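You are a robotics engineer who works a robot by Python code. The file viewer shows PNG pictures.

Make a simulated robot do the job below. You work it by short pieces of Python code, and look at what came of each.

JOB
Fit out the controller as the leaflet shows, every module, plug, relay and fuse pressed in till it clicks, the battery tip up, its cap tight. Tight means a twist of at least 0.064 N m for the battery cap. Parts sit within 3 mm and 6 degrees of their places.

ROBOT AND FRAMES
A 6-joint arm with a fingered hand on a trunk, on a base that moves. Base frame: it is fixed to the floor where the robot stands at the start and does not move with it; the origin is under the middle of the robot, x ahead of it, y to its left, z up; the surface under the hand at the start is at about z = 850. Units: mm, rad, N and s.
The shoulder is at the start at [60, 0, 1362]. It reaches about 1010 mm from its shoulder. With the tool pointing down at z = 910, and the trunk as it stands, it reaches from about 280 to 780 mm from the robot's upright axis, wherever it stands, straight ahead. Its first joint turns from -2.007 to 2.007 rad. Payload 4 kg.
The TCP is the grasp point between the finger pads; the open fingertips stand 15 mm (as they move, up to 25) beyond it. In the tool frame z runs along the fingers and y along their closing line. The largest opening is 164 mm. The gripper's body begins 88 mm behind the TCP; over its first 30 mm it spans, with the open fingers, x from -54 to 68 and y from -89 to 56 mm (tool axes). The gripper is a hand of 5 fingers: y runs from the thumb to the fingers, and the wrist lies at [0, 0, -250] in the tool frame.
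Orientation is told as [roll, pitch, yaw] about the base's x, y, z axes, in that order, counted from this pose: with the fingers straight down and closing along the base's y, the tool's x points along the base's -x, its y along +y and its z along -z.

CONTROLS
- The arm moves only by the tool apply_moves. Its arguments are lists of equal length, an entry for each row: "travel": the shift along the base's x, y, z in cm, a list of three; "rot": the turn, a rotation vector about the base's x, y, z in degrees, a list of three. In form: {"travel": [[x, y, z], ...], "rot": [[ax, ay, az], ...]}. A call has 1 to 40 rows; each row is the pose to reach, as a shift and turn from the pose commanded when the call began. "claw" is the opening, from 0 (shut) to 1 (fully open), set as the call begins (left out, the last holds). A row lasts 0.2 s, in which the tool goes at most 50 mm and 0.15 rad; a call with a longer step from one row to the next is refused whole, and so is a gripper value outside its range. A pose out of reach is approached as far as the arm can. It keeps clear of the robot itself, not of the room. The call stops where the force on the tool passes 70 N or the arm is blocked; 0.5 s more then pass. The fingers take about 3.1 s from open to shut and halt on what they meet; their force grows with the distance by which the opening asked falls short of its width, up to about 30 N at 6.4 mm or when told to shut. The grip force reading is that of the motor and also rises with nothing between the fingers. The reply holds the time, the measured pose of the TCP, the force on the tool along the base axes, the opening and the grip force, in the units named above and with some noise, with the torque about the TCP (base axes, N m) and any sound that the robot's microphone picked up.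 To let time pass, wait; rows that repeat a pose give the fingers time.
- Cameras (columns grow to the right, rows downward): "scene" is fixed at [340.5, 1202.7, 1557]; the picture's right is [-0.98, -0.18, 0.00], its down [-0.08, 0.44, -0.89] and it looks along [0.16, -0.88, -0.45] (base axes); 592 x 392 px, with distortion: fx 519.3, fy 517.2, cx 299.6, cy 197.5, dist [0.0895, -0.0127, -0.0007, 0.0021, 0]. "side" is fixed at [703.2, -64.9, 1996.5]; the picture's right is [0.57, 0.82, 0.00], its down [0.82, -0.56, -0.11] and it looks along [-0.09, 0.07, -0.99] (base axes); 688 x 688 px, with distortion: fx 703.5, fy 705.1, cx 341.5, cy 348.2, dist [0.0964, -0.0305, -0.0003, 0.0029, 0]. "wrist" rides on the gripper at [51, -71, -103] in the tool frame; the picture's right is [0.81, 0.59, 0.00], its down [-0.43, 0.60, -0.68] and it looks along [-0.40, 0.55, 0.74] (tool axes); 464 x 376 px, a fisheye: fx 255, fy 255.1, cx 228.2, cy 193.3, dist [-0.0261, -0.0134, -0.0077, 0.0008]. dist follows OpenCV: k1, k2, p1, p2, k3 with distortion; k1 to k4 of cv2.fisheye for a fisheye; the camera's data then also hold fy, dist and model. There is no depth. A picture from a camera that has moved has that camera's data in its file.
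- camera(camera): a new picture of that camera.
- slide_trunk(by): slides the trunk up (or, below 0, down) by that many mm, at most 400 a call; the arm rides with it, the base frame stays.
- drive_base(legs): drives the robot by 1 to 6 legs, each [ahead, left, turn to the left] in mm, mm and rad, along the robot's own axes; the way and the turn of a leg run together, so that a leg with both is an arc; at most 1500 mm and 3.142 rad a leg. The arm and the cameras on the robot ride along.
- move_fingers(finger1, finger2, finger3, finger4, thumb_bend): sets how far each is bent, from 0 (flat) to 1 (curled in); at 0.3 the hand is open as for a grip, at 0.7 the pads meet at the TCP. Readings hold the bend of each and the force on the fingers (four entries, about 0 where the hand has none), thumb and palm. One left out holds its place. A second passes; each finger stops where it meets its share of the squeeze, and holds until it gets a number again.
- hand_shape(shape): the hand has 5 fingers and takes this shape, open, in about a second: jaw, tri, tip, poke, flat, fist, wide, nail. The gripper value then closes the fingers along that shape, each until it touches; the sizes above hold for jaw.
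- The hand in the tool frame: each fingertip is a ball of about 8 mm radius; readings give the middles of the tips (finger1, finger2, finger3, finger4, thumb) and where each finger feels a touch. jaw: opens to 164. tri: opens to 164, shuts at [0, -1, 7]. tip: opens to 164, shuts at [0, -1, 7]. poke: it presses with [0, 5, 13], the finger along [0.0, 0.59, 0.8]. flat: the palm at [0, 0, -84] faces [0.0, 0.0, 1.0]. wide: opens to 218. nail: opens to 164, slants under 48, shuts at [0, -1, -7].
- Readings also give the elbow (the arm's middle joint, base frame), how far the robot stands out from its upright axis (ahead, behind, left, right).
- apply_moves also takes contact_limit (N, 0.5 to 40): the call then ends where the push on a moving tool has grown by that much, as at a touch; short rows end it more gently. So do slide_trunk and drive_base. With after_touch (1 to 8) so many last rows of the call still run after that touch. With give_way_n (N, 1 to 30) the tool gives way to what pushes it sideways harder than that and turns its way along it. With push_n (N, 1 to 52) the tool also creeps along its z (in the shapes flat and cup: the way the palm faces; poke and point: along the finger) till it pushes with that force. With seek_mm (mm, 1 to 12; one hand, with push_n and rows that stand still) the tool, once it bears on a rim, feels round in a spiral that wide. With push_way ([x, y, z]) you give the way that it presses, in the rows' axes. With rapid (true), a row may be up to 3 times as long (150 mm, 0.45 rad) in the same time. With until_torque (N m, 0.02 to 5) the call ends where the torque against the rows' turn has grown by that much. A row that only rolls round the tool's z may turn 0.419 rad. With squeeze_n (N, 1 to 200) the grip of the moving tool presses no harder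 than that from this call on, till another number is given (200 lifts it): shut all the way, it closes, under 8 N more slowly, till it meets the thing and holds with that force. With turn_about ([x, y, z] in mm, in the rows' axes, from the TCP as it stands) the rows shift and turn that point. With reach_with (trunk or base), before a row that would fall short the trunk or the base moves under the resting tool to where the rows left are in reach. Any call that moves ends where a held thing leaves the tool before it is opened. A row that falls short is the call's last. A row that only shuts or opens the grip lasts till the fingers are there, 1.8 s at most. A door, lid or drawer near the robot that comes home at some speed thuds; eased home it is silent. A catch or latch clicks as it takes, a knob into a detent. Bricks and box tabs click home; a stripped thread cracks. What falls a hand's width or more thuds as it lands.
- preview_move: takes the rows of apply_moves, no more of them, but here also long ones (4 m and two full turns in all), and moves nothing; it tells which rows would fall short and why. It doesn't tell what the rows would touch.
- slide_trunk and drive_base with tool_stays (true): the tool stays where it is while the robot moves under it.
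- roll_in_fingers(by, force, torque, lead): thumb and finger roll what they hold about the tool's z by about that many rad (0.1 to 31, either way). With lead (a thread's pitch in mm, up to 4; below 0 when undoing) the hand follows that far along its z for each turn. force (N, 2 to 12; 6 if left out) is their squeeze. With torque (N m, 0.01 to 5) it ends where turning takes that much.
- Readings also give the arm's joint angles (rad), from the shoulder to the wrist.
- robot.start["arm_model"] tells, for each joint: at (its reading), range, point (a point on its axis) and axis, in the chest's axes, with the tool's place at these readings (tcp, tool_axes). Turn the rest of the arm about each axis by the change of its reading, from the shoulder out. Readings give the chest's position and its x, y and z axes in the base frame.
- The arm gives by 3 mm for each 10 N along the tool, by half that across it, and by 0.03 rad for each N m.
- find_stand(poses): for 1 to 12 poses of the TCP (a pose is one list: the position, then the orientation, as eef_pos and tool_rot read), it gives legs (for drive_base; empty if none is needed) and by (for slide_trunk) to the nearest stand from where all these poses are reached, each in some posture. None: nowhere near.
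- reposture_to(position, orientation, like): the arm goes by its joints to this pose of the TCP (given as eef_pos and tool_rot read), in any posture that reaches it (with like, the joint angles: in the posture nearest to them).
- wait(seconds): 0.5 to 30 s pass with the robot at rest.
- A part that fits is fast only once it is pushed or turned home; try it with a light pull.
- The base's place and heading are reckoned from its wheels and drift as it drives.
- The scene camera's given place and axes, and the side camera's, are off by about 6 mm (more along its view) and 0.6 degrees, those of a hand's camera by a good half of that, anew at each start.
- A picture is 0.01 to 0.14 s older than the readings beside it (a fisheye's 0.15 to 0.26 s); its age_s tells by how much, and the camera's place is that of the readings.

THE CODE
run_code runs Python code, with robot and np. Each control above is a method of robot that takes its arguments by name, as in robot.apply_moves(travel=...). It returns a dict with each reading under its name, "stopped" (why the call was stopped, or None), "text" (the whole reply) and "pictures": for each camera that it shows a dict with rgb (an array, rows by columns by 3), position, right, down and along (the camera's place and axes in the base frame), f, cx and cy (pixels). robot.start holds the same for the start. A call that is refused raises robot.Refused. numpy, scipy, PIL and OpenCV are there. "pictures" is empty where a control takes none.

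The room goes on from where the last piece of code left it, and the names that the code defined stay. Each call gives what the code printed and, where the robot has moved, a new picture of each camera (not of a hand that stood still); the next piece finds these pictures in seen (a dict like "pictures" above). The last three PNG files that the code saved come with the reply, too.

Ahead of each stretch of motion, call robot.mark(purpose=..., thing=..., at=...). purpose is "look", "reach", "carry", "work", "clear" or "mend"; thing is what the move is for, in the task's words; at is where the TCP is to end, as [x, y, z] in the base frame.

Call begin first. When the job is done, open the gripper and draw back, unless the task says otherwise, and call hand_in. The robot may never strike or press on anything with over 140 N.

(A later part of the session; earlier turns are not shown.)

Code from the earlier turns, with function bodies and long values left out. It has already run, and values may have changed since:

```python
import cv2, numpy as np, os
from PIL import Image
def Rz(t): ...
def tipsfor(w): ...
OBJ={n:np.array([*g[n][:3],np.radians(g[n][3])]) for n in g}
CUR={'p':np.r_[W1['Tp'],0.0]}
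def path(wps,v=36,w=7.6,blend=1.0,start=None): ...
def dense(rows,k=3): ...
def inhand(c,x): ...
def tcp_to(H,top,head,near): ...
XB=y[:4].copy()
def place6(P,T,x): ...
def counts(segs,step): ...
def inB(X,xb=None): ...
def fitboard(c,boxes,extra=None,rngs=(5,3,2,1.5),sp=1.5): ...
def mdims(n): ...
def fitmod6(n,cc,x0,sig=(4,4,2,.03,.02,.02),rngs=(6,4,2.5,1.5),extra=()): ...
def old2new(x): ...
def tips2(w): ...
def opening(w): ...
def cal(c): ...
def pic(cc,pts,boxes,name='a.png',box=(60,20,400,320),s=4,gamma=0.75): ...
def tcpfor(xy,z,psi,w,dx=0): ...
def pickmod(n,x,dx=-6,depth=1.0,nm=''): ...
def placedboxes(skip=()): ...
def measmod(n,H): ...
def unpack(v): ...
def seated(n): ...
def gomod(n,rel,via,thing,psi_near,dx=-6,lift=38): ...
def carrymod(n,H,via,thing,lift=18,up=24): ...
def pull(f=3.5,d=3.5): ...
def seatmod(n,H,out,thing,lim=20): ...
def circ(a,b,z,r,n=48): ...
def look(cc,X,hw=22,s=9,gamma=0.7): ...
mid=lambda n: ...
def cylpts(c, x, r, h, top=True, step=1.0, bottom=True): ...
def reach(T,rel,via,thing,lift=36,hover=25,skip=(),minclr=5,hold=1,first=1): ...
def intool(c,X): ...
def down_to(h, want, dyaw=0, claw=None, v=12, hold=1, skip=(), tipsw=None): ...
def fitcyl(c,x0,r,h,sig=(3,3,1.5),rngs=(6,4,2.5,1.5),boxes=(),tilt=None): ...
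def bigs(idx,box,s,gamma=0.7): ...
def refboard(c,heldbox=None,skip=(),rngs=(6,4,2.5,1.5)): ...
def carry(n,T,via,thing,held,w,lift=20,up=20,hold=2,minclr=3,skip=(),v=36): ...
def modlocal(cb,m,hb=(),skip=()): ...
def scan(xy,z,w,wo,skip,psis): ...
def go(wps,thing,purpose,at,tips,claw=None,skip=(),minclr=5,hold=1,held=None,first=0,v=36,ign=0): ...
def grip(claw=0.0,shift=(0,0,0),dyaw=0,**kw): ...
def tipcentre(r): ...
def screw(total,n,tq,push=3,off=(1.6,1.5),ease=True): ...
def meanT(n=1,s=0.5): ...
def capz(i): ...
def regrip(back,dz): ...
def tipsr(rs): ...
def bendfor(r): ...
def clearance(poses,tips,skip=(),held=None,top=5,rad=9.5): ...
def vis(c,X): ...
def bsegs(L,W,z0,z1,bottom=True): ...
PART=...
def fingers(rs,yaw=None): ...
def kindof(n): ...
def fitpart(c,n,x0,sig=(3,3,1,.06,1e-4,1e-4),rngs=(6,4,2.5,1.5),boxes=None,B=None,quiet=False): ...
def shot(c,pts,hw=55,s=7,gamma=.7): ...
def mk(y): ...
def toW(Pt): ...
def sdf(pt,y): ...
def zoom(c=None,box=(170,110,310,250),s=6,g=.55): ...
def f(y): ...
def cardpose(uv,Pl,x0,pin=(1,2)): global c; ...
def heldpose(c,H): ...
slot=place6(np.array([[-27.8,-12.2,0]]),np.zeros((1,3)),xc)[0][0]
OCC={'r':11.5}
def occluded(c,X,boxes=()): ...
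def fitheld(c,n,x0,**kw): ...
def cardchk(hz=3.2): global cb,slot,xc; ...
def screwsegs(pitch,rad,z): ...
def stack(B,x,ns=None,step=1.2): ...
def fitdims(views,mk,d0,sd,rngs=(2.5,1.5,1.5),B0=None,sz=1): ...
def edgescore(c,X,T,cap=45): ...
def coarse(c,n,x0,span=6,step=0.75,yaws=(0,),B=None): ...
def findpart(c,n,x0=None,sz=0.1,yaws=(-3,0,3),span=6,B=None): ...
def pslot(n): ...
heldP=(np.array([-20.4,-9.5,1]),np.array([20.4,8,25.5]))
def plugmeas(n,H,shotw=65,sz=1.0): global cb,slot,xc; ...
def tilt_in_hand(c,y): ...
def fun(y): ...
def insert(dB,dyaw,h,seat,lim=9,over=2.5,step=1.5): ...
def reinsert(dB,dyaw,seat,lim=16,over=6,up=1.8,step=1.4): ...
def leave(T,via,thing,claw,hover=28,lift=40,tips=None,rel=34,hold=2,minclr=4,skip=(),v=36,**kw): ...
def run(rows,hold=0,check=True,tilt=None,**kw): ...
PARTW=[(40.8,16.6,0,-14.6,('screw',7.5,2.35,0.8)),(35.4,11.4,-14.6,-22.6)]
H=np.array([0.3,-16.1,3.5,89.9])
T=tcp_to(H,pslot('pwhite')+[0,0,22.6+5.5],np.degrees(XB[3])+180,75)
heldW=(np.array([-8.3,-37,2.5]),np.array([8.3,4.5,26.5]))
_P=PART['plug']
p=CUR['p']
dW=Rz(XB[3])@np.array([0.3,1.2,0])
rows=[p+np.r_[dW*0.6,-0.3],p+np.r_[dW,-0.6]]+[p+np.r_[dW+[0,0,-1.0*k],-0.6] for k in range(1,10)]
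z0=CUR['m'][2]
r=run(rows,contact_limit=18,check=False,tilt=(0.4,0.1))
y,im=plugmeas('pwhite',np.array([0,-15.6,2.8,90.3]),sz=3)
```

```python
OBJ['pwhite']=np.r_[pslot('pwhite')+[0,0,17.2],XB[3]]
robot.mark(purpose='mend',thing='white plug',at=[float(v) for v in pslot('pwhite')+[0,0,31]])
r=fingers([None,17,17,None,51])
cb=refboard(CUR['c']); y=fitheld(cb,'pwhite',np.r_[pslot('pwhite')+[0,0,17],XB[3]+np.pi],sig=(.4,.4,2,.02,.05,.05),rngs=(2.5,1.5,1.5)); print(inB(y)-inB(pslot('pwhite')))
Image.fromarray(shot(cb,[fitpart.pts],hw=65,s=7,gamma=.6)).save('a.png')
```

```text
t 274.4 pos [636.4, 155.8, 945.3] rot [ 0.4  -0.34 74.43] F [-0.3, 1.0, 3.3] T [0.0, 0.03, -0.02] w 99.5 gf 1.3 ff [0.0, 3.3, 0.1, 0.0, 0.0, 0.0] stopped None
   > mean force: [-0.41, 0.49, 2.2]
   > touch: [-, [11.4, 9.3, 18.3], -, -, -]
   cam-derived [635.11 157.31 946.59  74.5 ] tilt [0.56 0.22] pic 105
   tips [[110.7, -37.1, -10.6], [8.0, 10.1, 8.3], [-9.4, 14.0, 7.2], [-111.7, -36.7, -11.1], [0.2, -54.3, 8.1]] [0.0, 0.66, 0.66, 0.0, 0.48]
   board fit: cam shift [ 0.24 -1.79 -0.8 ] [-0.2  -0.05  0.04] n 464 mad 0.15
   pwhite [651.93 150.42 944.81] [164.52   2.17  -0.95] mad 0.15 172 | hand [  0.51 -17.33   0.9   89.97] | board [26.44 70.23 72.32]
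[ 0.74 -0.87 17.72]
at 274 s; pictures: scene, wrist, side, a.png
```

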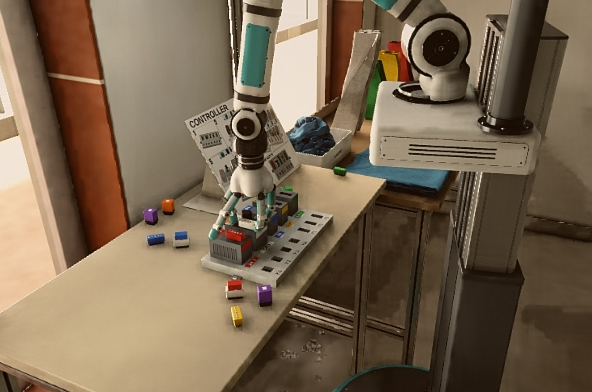

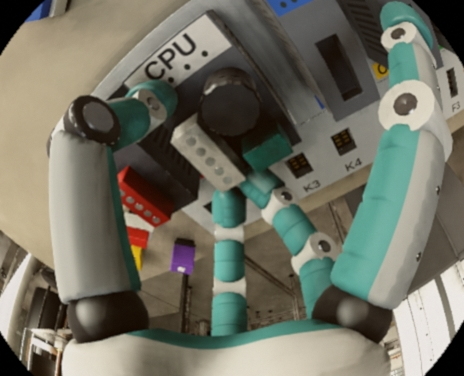

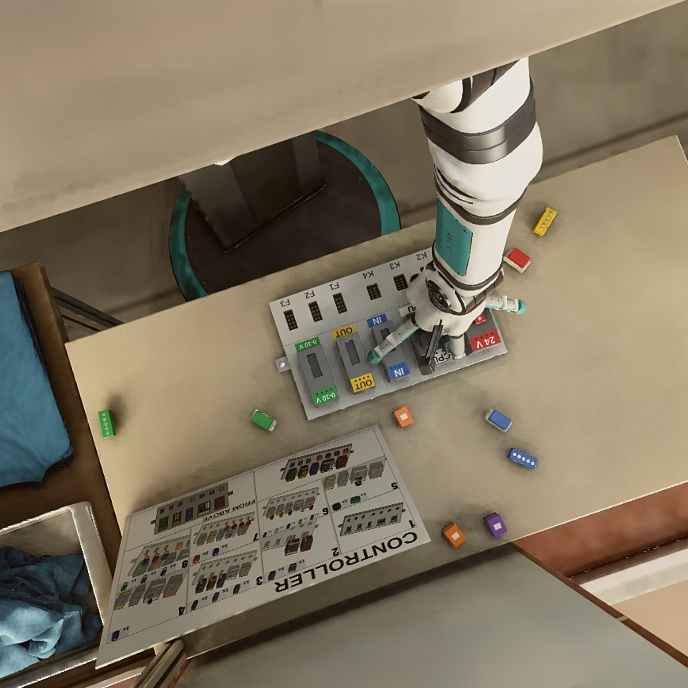

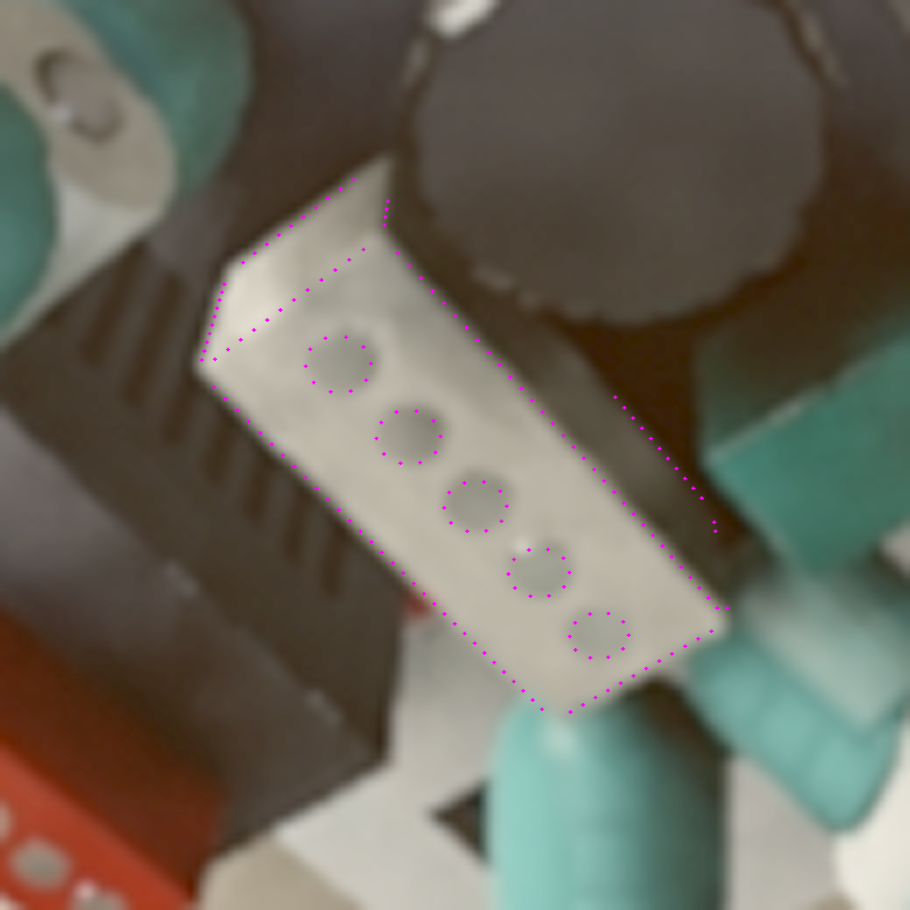

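```python
p=CUR['p']; r=run(path([p+[0,0,24,0]],v=14),tilt=(-0.5,-0.2))
c=cal(CUR['c']); cb=refboard(CUR['c']); e=pslot('pwhite')-cb['Tp']; print(e,inB(cb['Tp']))
p=CUR['p']; u=np.array([0.08,0.22,0.4,0.58,0.74,0.87,0.95,1,1]); rows=[p+np.r_[e[:2]*k,-2*k,0] for k in u]
r=run(rows,claw=0.0,squeeze_n=15); print(r['fingertips'])
cb=refboard(CUR['c']); print(inB(cb['Tp'])-inB(pslot('pwhite')))
Image.fromarray(zoom(box=(150,90,310,250),s=5)).save('a.png')
```

```text
t 275.6 pos [635.8, 155.2, 969.4] rot [ 0.23  0.   74.37] F [0.4, 0.2, -0.4] T [-0.04, 0.03, 0.01] w 98.5 gf 0.1 ff [0.0, 0.0, 0.0, 0.1, 0.0, 0.0] stopped None
   > joints allow a turn about the tool's z of: [5.76, -0.349]
   cam-derived [635.88 155.58 969.21  74.42] tilt [-0.06  0.18] pic 106
   board fit: cam shift [-1.49 -1.07  0.76] [-0.13 -0.03  0.09] n 529 mad 0.13
[ 17.05  -3.06 -42.88] [ 8.44 69.62 97.48]
t 277.9 pos [652.7, 153.4, 965.3] rot [ 0.23  0.   74.37] F [1.3, 0.7, 0.0] T [-0.03, -0.02, 0.02] w 6.6 gf 0.1 ff [0.1, 0.1, 0.0, 0.0, 0.0, 0.1] stopped None
   > joints allow a turn about the tool's z of: [5.76, -0.175]
   cam-derived [652.83 153.25 967.65  74.47] tilt [-0.11  0.29] pic 107
[[112.7, -36.8, -10.6], [6.1, 0.7, 8.5], [-4.7, 4.0, 10.1], [-113.0, -37.7, -10.7], [-0.2, -18.5, 6.5]]
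   board fit: cam shift [-0.45 -1.54 -0.35] [-0.03  0.02  0.1 ] n 666 mad 0.18
[ 0.84  0.5  40.22]
at 278 s; pictures: scene, wrist, side, a.png
```

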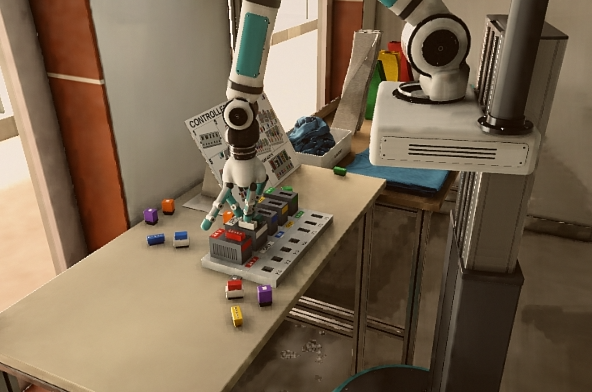

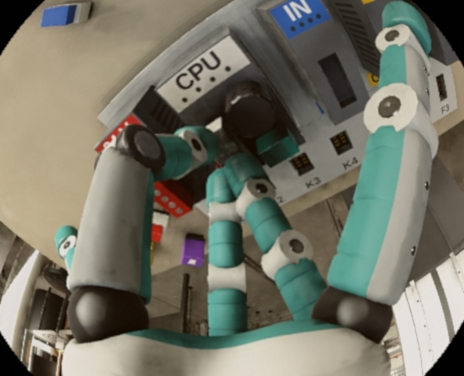

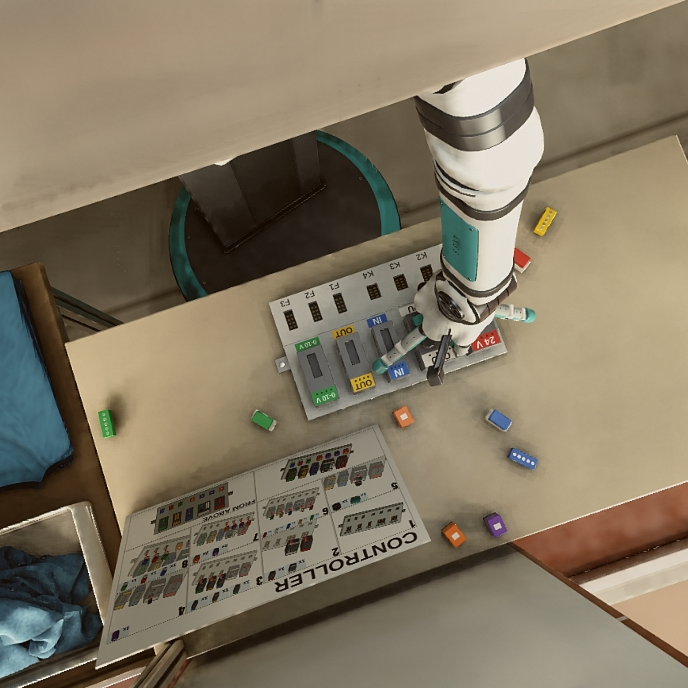

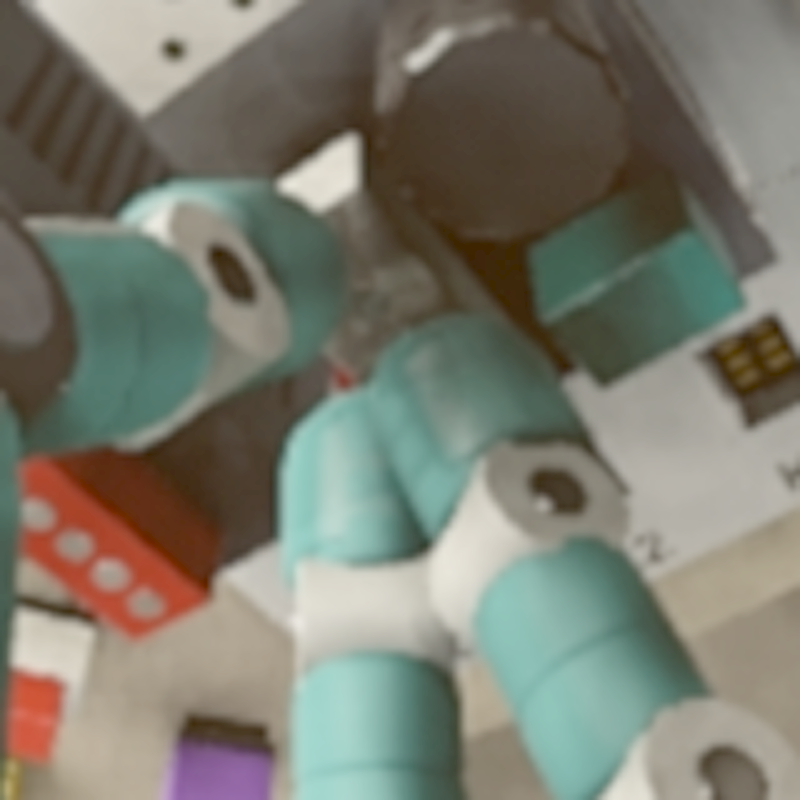

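```python
robot.mark(purpose='work',thing='white plug',at=[float(v) for v in pslot('pwhite')+[0,0,28]])
p=CUR['p']; dW=Rz(XB[3])@np.array([-2.0,-0.5,0]); zs=np.r_[0.5,1.2,2,3,np.arange(4.2,19,1.3)]
r=run([p+np.r_[dW*min(1,(i+1)/3)+[0,0,-z],0] for i,z in enumerate(zs)],contact_limit=22,check=False); print(r['fingertips'])
cb=refboard(CUR['c']); print(inB(cb['Tp'])-inB(pslot('pwhite')))
Image.fromarray(zoom(box=(150,90,310,250),s=5)).save('a.png')
```

```text
t 281.2 pos [651.8, 154.6, 960.5] rot [-0.17  0.06 74.43] F [0.1, 0.7, 1.8] T [0.0, -0.02, 0.03] w 0.0 gf 14.9 ff [0.1, 0.0, 0.0, 0.1, 0.2, 0.0] stopped stopped in row 14: the force on the tool changed by as much as was asked; the commanded pose now lies on the row's line, as far along as the tool got
   > joints allow a turn about the tool's z of: [5.76, -0.175]
   > heard: snap
   > stopped in row 14: the force on the tool changed by as much as was asked; the commanded pose now lies on the row's line, as far along as the tool got
   cam-derived [652.67 154.18 961.4   74.36] tilt [ 0.08 -0.1 ] pic 108
[[89.2, -28.8, 5.9], [6.1, 0.7, 8.5], [-4.8, 2.4, 9.7], [-89.4, -27.9, 4.8], [0.5, -7.3, 6.0]]
   board fit: cam shift [-0.74 -1.54 -0.47] [-0.22  0.21  0.12] n 686 mad 0.20
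[ 0.16  1.27 33.84]
at 281 s; pictures: scene, wrist, side, a.png
```

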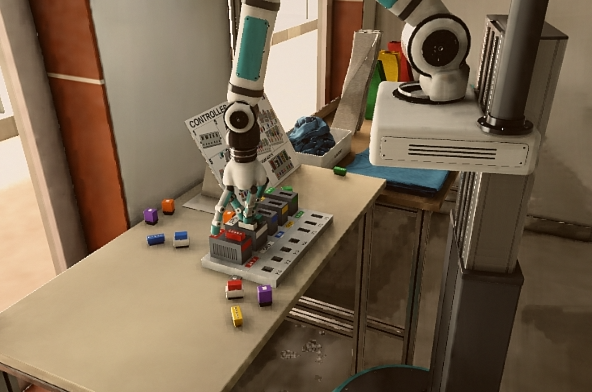

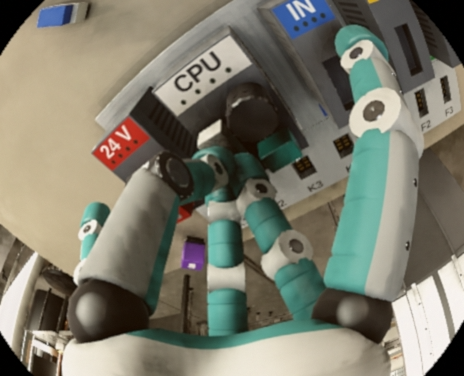

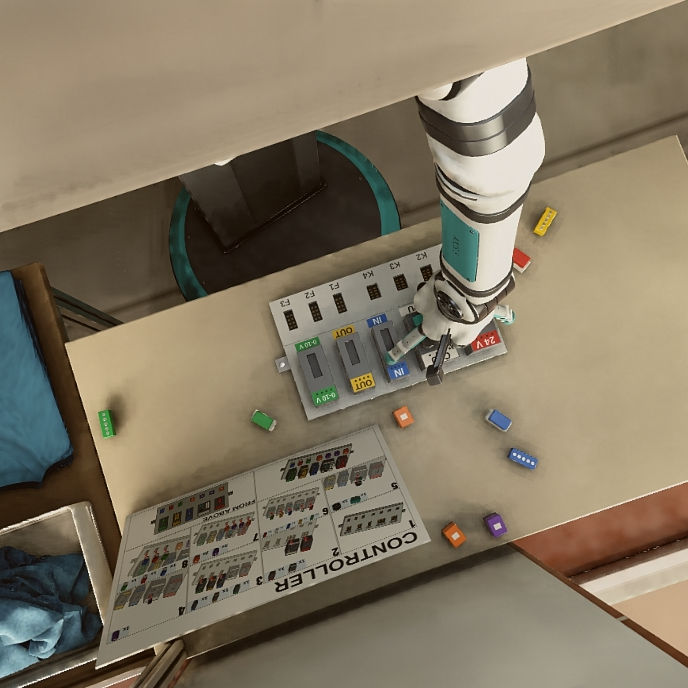

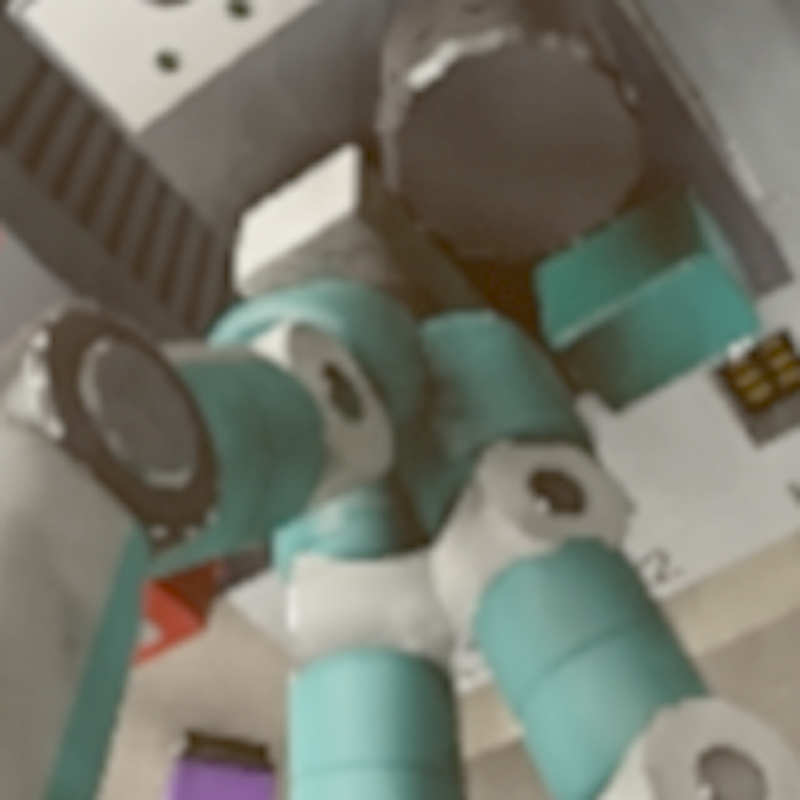

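```python
PART['plug']=_P; OBJ['pwhite']=np.r_[pslot('pwhite')+[0,0,16],XB[3]]
OBJ['fblue']=np.r_[826,150.5,892,np.radians(21)]
T=tcpfor(OBJ['pblue'][:2],872.7+2.5,28.6,16.2)
print(clearance([T],tips2(9),skip=['pblue','table']),clearance([T,T+[0,0,15,0],T+[0,0,30,0]],tipsfor(40),skip=['pblue','table']))
p=CUR['p']; rows=path([p+[5,0,24,0],[780,150,985,50],T+[0,0,55,0],T+[0,0,30,0]])
cl=clearance(dense(rows)[5:],tipsfor(40),skip=['bat','neck']); print(len(rows),cl)
if cl[0][1][0]>4:
    robot.mark(purpose='reach',thing='blue plug',at=[float(v) for v in T[:3]])
    r=run(rows,hold=2,claw=40/164,squeeze_n=20); print(r['fingertips'])
    c=cal(CUR['c']); y=findpart(c,'pblue',sz=3); y=findpart(c,'pblue',sz=.02); Image.fromarray(shot(c,[fitpart.pts],hw=55,s=7)).save('a.png')
```

```text
[('fblue', (12.8, 'f2', 0)), ('pur2', (40.7, 'f5', 0)), ('or1', (79.2, 'f1', 0)), ('or2', (85.4, 'cam', 0)), ('leaflet', (86.4, 'cam', 0))] [('fblue', (5.4, 'f2', 0)), ('pur2', (31.1, 'f5', 0)), ('or1', (55.4, 'f1', 0)), ('leaflet', (80.9, 'cam', 2)), ('or2', (85.4, 'cam', 0))]
10 [('fblue', (18.4, 'f2', 24)), ('cap', (20.3, 'f2', 1)), ('pblue', (20.5, 'f2', 24)), ('pwhite', (24.1, 'f2', 0)), ('card', (24.3, 'f2', 0))]
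t 283.6 pos [896.6, 149.3, 904.5] rot [-0.06  0.   28.93] F [-0.6, -0.4, 0.1] T [-0.03, 0.02, 0.02] w 39.3 gf 0.1 ff [0.0, 0.0, 0.1, 0.0, 0.1, 0.0] stopped None
   > mean force: [0.18, 0.25, -0.32]
   > joints allow a turn about the tool's z of: [4.887, -0.873]
   cam-derived [895.7  148.31 904.1   29.01] tilt [-0.06  0.03] pic 109
[[112.5, -36.9, -11.3], [17.1, 21.8, 7.3], [-16.0, 22.6, 6.8], [-113.0, -35.8, -11.1], [0.5, -27.4, 7.6]]
   pblue [897.91 145.77 873.41] [29.74  0.    0.  ] mad 0.13 158 | hand [-0.73 -3.27 30.69  0.73] | board [265.14 129.82   0.92]
   pblue [897.95 146.16 872.8 ] [29.71  0.   -0.  ] mad 0.14 159 | hand [-0.96 -2.95 31.3   0.69] | board [265.08 130.21   0.31]
at 284 s; pictures: scene, wrist, side, a.png
```

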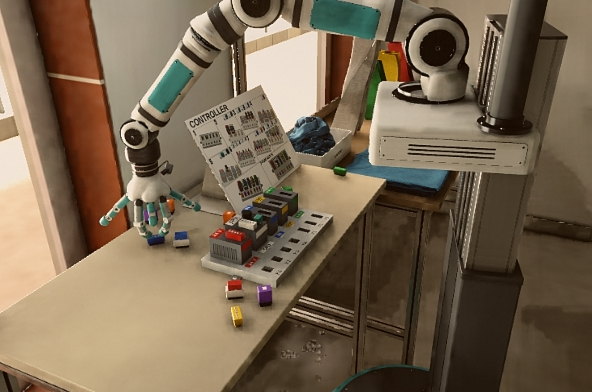

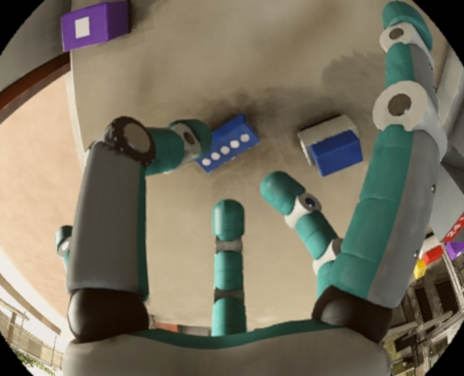

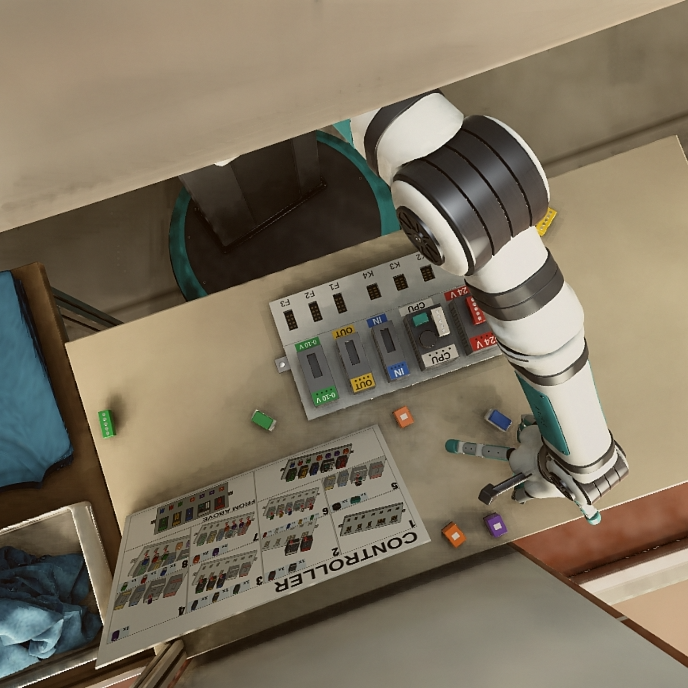

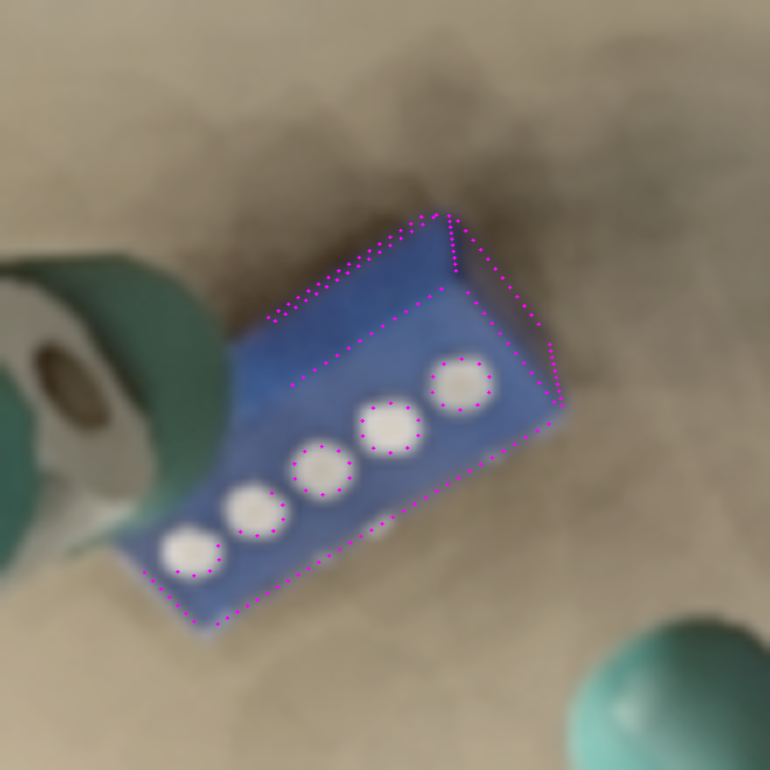

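```python
def pickplug(n,h):
    global H
    r=down_to(h[:3],[0,-1.3,3.3],dyaw=h[3],claw=31,v=9,hold=1)
    c=cal(CUR['c']); y=findpart(c,n,heldpose(c,np.r_[0,-1.3,3.3,0]),sz=2,span=3,yaws=(0,)); h=inhand(c,y); h[3]=(h[3]+90)%180-90
    sh=np.array([0,0,0.]); 
    if not 2.2<h[2]<4.6: sh[2]=h[2]-3.3
    if abs(h[1]+1.3)>1.5: sh[1]=h[1]+1.3
    if abs(h[0])>3 or abs(h[1]+1.3)>3 or abs(h[2]-3.3)>3.5: print('NOT GRIPPED'); return None,shot(c,[fitpart.pts],hw=60,s=7)
    if np.any(sh): run([CUR['p']+np.r_[CUR['c']['TR']@sh,0]],check=False); h[:3]-=sh
    r=grip(0.0); c=cal(CUR['c']); x=coarse(c,n,heldpose(c,np.r_[h[0],-0.7,h[2]-1.7,0]),span=2.25); y=fitheld(c,n,x,sig=(2,2,.7,.05,.02,.02),rngs=(2.5,1.5,1.5)); H=inhand(c,y); H[3]=(H[3]+90)%180-90
    print('   tilt',tilt_in_hand(c,y),'x before grip %.2f'%h[0]); return H,shot(c,[fitpart.pts],hw=60,s=7)
OBJ['pblue']=np.r_[897.9,146,872.7,np.radians(29.7)]
H,i0=pickplug('pblue',np.array([-0.85,-3.1,31.0,0.7])); ims=[i0]
if H is not None:
    T=tcp_to(H,pslot('pblue')+[0,0,22.6+5.5],np.degrees(XB[3]),-15)
    r=carry('pblue',T,[[860,130,975,18],[700,80,995,-10]],'blue plug',heldP,9,lift=45,up=24,skip=['bat','neck'],minclr=3.5)
    if r is not None: y,im=plugmeas('pblue',H,shotw=60,sz=3); ims.append(im)
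Image.fromarray(np.hstack(ims)).save('a.png')
```

```text
t 285.2 pos [897.0, 147.2, 877.3] rot [ 0.   -0.11 29.45] F [-0.2, 0.1, 0.3] T [0.01, 0.0, 0.0] w 30.7 gf 0.0 ff [0.0, 0.0, 0.1, 0.0, 0.0, 0.0] stopped None
   > joints allow a turn about the tool's z of: [4.887, -0.873]
   cam-derived [896.26 146.85 877.63  29.48] tilt [ 0.02 -0.01] pic 110
   pblue [898.26 145.82 874.81] [29.46  0.    0.  ] mad 0.20 176 | hand [-1.24 -1.88  2.82 -0.02] | board [265.47 129.96   2.32]
t 286.8 pos [897.4, 148.0, 875.8] rot [ 0.   -0.11 29.45] F [0.1, 0.3, 0.8] T [-0.03, 0.0, -0.01] w 17.3 gf 19.8 ff [0.0, 8.8, 9.1, 0.0, 18.0, 0.0] stopped None
   > mean force: [-0.02, -0.06, 0.18]
   > touch: [-, [7.8, 6.9, 5.7], [-8.1, 6.9, 5.2], -, [-0.2, -10.0, 5.7]]
   > joints allow a turn about the tool's z of: [4.887, -0.873]
   cam-derived [896.41 146.93 878.14  29.5 ] tilt [-0.04 -0.01] pic 111
   tips [[100.7, -32.6, -1.2], [7.6, 12.9, 4.9], [-7.6, 13.4, 6.0], [-100.9, -32.9, -0.8], [0.0, -14.2, 5.9]] [0.16, 0.67, 0.67, 0.16, 0.66]
   pblue [898.34 145.82 876.91] [29.88 -0.32  0.6 ] mad 0.17 128 | hand [-1.13 -1.92  1.23  0.37] | board [265.55 129.98   4.42]
   tilt [0.66 0.06] x before grip -1.24
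[629.36  73.9  956.42 -15.47] 12 [('mIN', (3.8, 'held', 32)), ('cap', (14.0, 'f3', 32)), ('card', (18.8, 'f2', 32)), ('fblue', (23.6, 'f2', 0)), ('cpu', (25.4, 'f2', 32))]
t 289.7 pos [628.8, 73.4, 955.0] rot [ -0.11   0.17 -15.07] F [0.7, -0.3, -0.5] T [-0.02, 0.04, 0.03] w 17.2 gf 19.9 ff [0.1, 9.9, 9.7, 0.0, 19.6, 0.1] stopped None
   > mean force: [0.12, -0.14, -0.38]
   > touch: [-, [8.1, 7.3, 6.3], [-8.3, 6.4, 5.7], -, [-0.1, -9.9, 5.9]]
   > joints allow a turn about the tool's z of: [4.363, -1.571]
   cam-derived [626.64  72.44 956.69 -15.06] tilt [-0.09  0.19] pic 112
   board fit: cam shift [-0.13 -0.3  -1.26] [ 0.1   0.02 -0.18] n 750 mad 0.17
   mIN [645.    67.16 927.11] [-15.57   0.04  -0.09] n 100 mad 0.09 | board [ 41.43 -11.96  54.62] dyaw -0.47
   slot local-global [-0.07 -0.38  0.  ]
   pblue [627.02  69.64 954.2 ] [-14.74   2.13  -0.11] mad 0.20 138 | hand [-1.16 -2.29  1.23  0.5 ] | board [ 23.43 -14.25  81.71]
      foot-slot [-2.45 -1.98  4.52] top-slot [-2.27 -2.8  27.11] dyaw 0.36
   pblue [627.05  69.67 954.13] [-14.74   2.19  -0.11] mad 0.21 138 | hand [-1.18 -2.25  1.29  0.5 ] | board [ 23.46 -14.21  81.65]
      foot-slot [-2.43 -1.91  4.46] top-slot [-2.24 -2.76 27.05] dyaw 0.36
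at 290 s; pictures: scene, wrist, side, a.png
```

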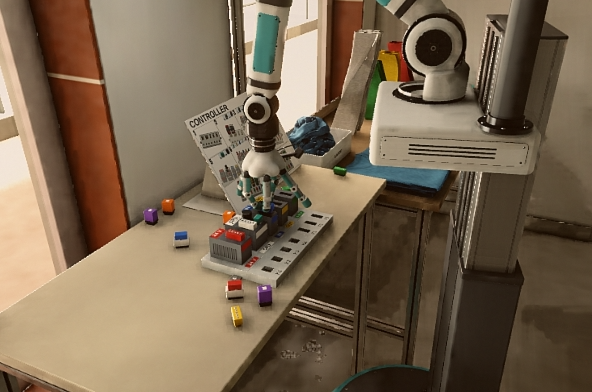

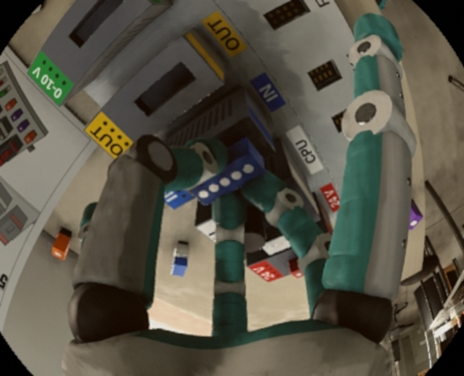

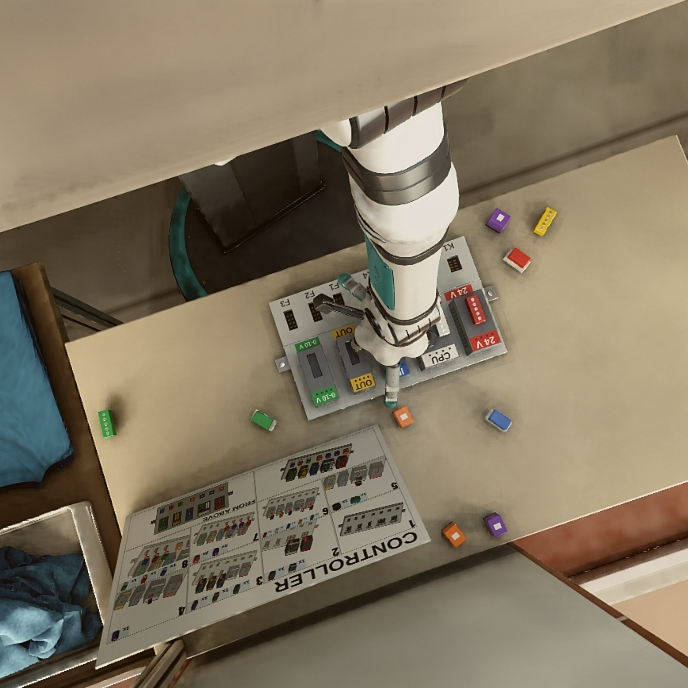

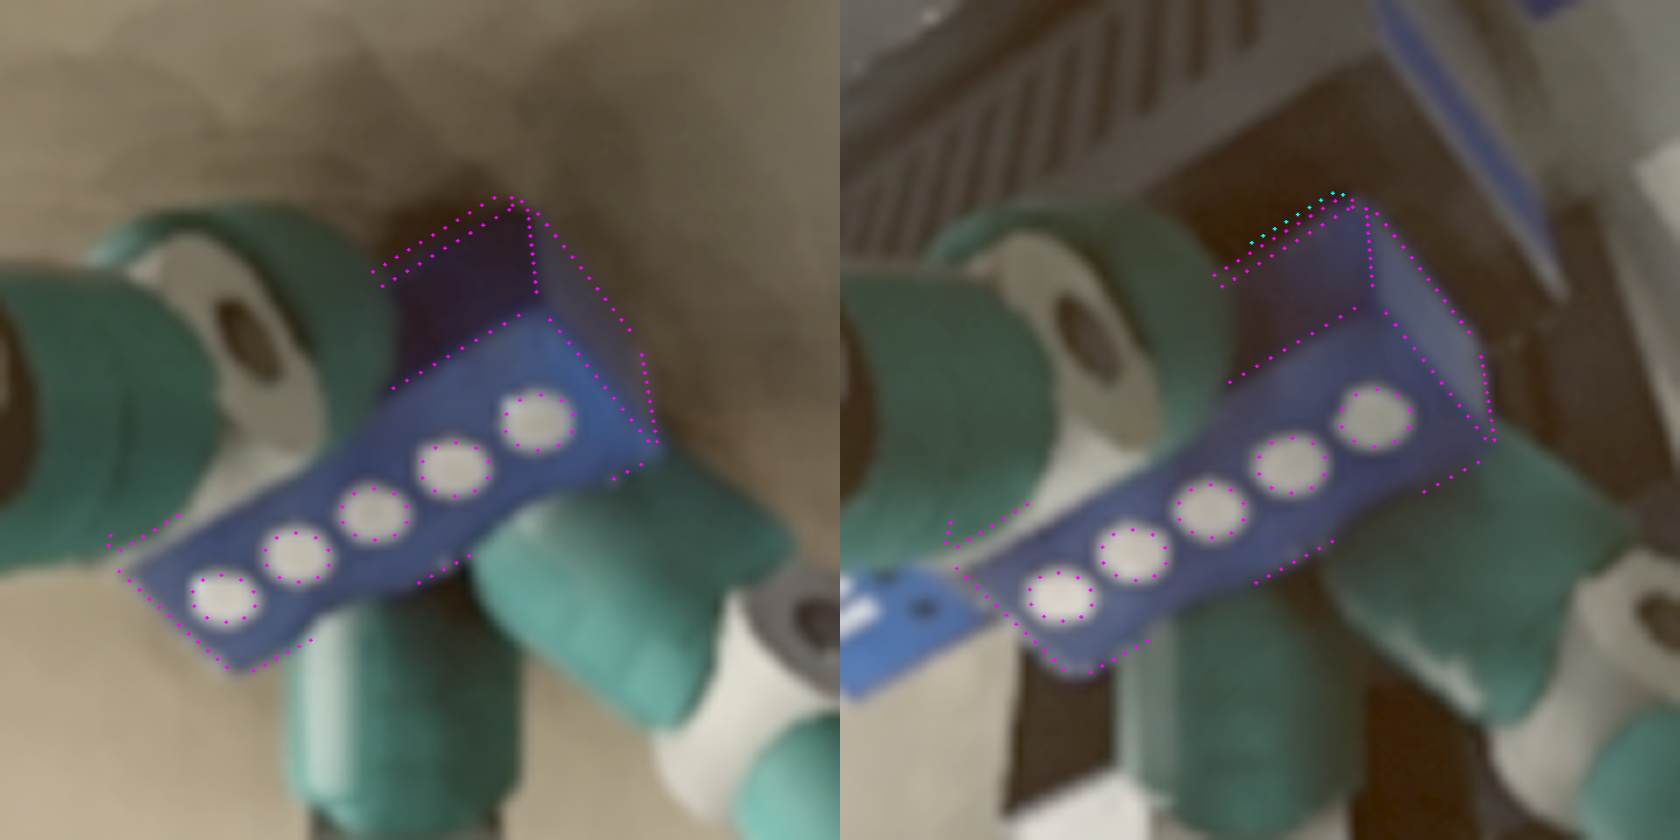

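```python
def approach(dB,dyaw,dz,hold=1):
    dW=Rz(XB[3])@np.r_[dB,0]; p=CUR['p']; p1=p+np.r_[dW,dyaw]
    return run([p+(p1-p)*0.7-[0,0,dz*0.4,0],p1-[0,0,dz,0]],hold=hold,check=False)
robot.mark(purpose='work',thing='blue plug',at=[float(v) for v in pslot('pblue')+[0,0,17]])
r=approach([2.2,1.8],-0.6,2.3); H[2]=1.5
y,im=plugmeas('pblue',H,shotw=60,sz=3); Image.fromarray(im).save('a.png')
```

```text
t 290.5 pos [631.2, 75.7, 952.0] rot [ -0.29   0.29 -16.04] F [-0.1, -0.9, -0.3] T [0.05, 0.0, -0.02] w 17.5 gf 19.5 ff [0.1, 9.9, 10.0, 0.1, 19.9, 0.1] stopped None
   > touch: [-, [7.8, 7.1, 5.9], [-7.9, 7.1, 5.4], -, [0.3, -10.0, 6.2]]
   > joints allow a turn about the tool's z of: [4.363, -1.571]
   cam-derived [629.13  74.94 954.58 -15.95] tilt [-0.16  0.22] pic 113
   board fit: cam shift [-0.72 -1.61 -1.28] [ 0.07  0.07 -0.09] n 721 mad 0.17
   mIN [645.    67.26 927.11] [-15.67   0.06  -0.07] n 118 mad 0.10 | board [ 41.41 -11.86  54.62] dyaw -0.57
   slot local-global [-0.09 -0.25  0.01]
   pblue [629.07  70.92 951.8 ] [-15.65   2.36   0.04] mad 0.18 135 | hand [-1.31 -2.13  1.5   0.39] | board [ 25.08 -12.47  79.31]
      foot-slot [-0.88 -0.13  2.13] top-slot [-0.62 -1.02 24.71] dyaw -0.56
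   pblue [628.91  70.77 952.07] [-15.65   2.03   0.12] mad 0.20 138 | hand [-1.19 -2.32  1.23  0.39] | board [ 24.96 -12.66  79.58]
      foot-slot [-0.99 -0.45  2.4 ] top-slot [-0.74 -1.21 24.98] dyaw -0.55
at 291 s; pictures: scene, wrist, side, a.png
```

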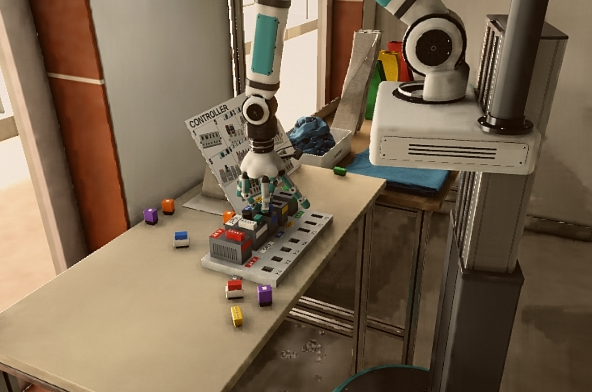

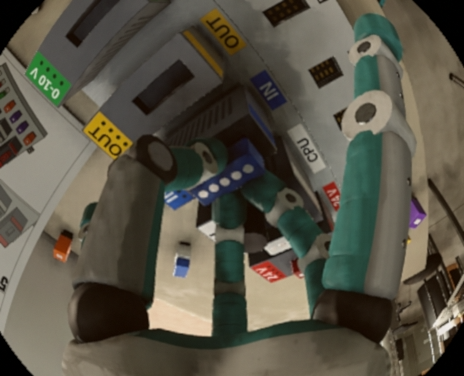

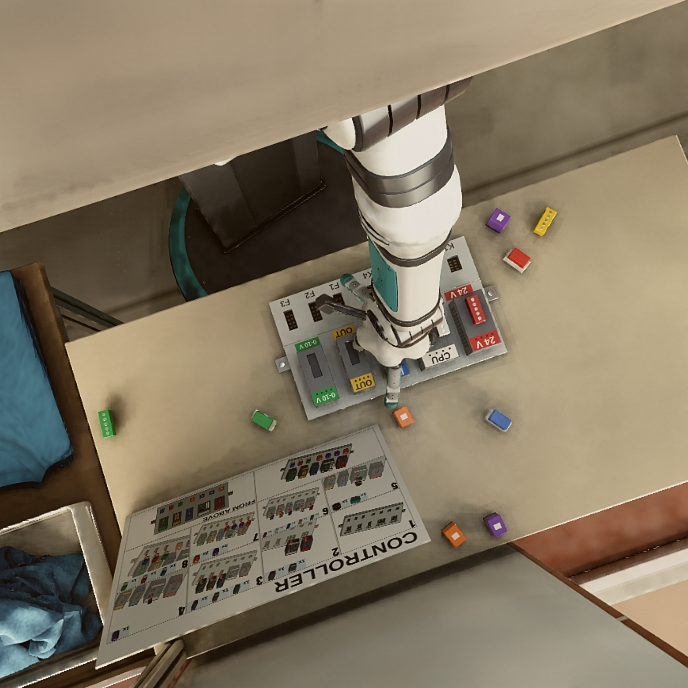

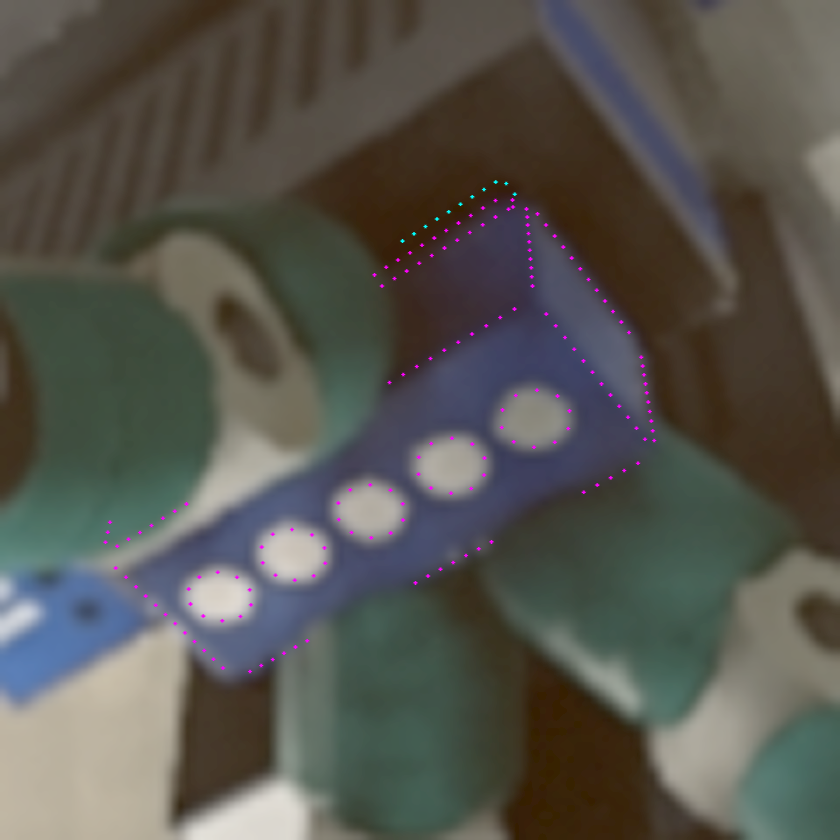

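```python
r=insert([0.4,0.6],0.1,2.2,6.8,lim=20,over=7,step=1.4); print(r['fingertips'])
y,im=plugmeas('pblue',H,shotw=60,sz=3); Image.fromarray(im).save('a.png')
if 'snap' in r['text']: ok=pull(3.5,3.5)
```

```text
t 293.7 pos [630.4, 74.5, 947.7] rot [ -0.46   0.11 -15.93] F [-2.4, -2.0, 6.1] T [-0.03, -0.02, -0.01] w 17.6 gf 20.0 ff [0.1, 9.4, 11.1, 0.0, 21.6, 0.1] stopped stopped in row 13: the force on the tool changed by as much as was asked; the commanded pose now lies on the row's line, as far along as the tool got
   > touch: [-, [7.5, 8.7, 5.7], [-5.8, 7.9, 5.2], -, [-0.4, -9.1, 5.3]]
   > joints allow a turn about the tool's z of: [4.363, -1.745]
   > stopped in row 13: the force on the tool changed by as much as was asked; the commanded pose now lies on the row's line, as far along as the tool got
   cam-derived [628.88  75.07 948.04 -15.97] tilt [-0.41  0.15] pic 114
   sunk 6.5 of 9.0 no sound
[[100.9, -33.3, 0.5], [7.9, 13.4, 5.6], [-6.5, 12.8, 4.5], [-89.3, -29.1, 5.2], [0.2, -13.6, 4.6]]
   board fit: cam shift [-0.7  -1.41 -1.33] [ 0.07 -0.   -0.05] n 673 mad 0.18
   mIN [645.05  67.33 927.17] [-15.69   0.11  -0.08] n 117 mad 0.12 | board [ 41.44 -11.78  54.68] dyaw -0.59
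   slot local-global [-0.06 -0.17  0.06]
   pblue [629.77  73.26 945.22] [-12.69   5.16  -5.32] mad 0.35 93 | hand [-1.64  0.07  1.49  3.34] | board [ 25.15 -10.03  72.73]
      foot-slot [ 0.94  3.92 -4.28] top-slot [-0.55  1.42 18.13] dyaw 2.41
   pblue [629.62  72.42 948.33] [-14.46   8.37  -0.32] mad 0.18 83 | hand [-1.72 -0.79 -1.62  1.56] | board [ 25.22 -10.88  75.84]
      foot-slot [-1.22  3.78 -1.12] top-slot [-0.48  0.57 21.24] dyaw 0.64
at 294 s; pictures: scene, wrist, side, a.png
```

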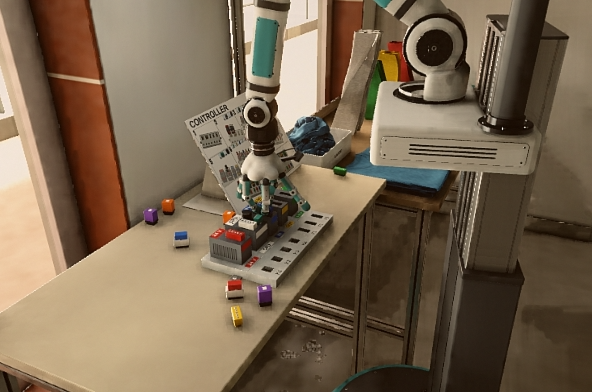

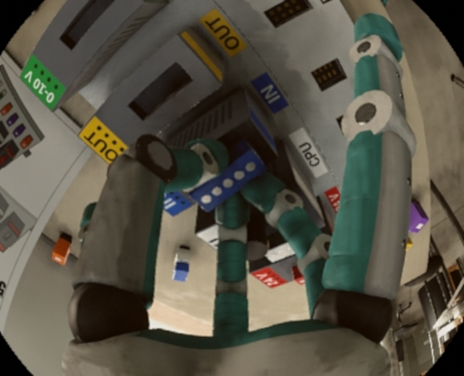

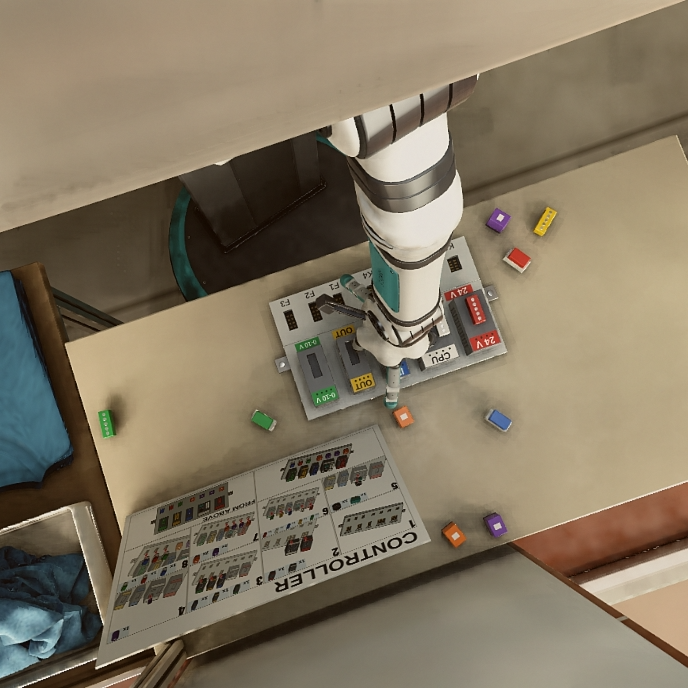

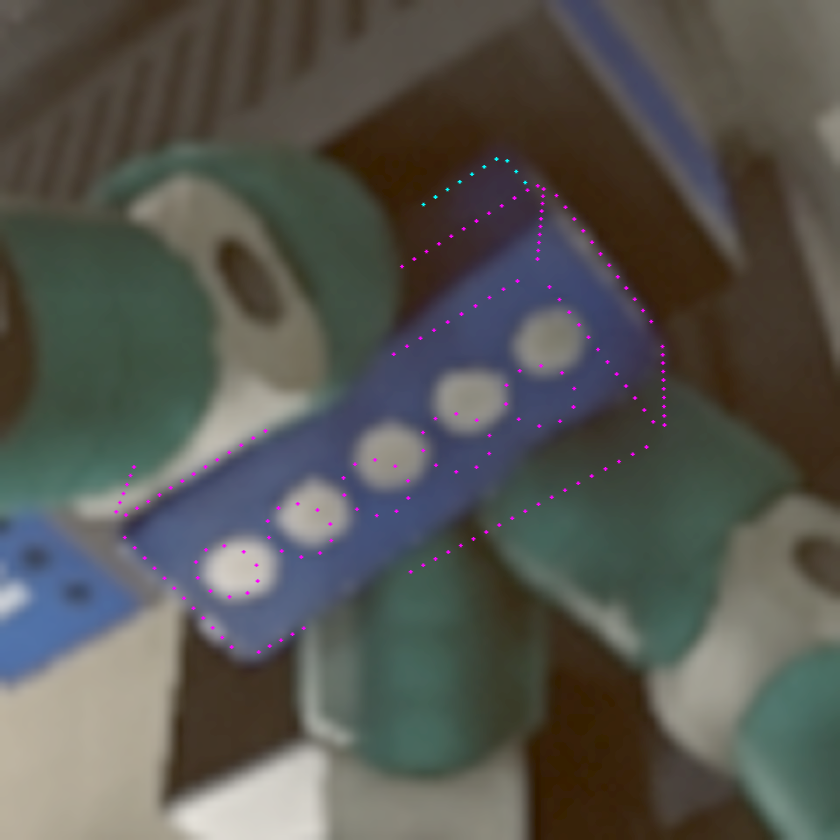

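```python
def fit6(cb,n,x0,pitches,rolls=(0,),B=None):
    best=None
    for pt in pitches:
        for ro in rolls:
            rv=Rz(XB[3])@np.radians([ro,pt,0]); x=np.r_[x0[:4],rv[:2]]; B_=B or PART[kindof(n)]
            X,T,bx,_=stack(B_,x); OCC['r']=8.6; m=~occluded(cb,X,bx+placedboxes([n])); OCC['r']=11.5; X=X[m]; T=T[m]
            for u in np.arange(-3,3.1,.75):
                for v in np.arange(-3,3.1,.75):
                    s=edgescore(cb,X+[u,v,0],T)
                    if best is None or s>best[0]: best=(s,x+[u,v,0,0,0,0])
    return best[1]
x=fit6(cb,'pblue',heldpose(cb,np.array([-1.3,-2,0.5,0.4])),(-20,-16,-12,-8,-4),(-3,0,3))
y=fitheld(cb,'pblue',x,sig=(2,2,2,.03,.05,.1),rngs=(2,1.5,1.5)); print('tilt in board axes',np.degrees(Rz(XB[3]).T@np.r_[y[4:],0]),'dyaw',np.degrees(y[3]-XB[3]))
F=place6(np.array([[sa*17.7,sb*5.7,-22.6] for sa in(-1,1) for sb in(-1,1)]),np.zeros((4,3)),y)[0]; print([ (inB(f_)-inB(slot)).round(1).tolist() for f_ in F]); print('top',inB(y)-inB(slot),'tcp',inB(cb['Tp'])-inB(slot))
Image.fromarray(shot(cb,[fitpart.pts],hw=60,s=7,gamma=.55)).save('a.png')
```

```text
pblue [627.36  71.91 947.35] [-14.94  -1.76 -10.19] mad 0.17 128 | hand [ 0.31 -1.9  -0.63  1.08] | board [ 23.17 -11.96  74.87]
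tilt in board axes [  0.96 -10.29   0.  ] dyaw 0.1559965048661208
[[-15.9, -5.9, -5.2], [-15.9, 5.5, -5.0], [18.9, -5.8, 1.1], [18.9, 5.6, 1.3]]
top [-2.53 -0.51 20.27] tcp [-2.19  1.38 19.62]
at 294 s; pictures: a.png
```

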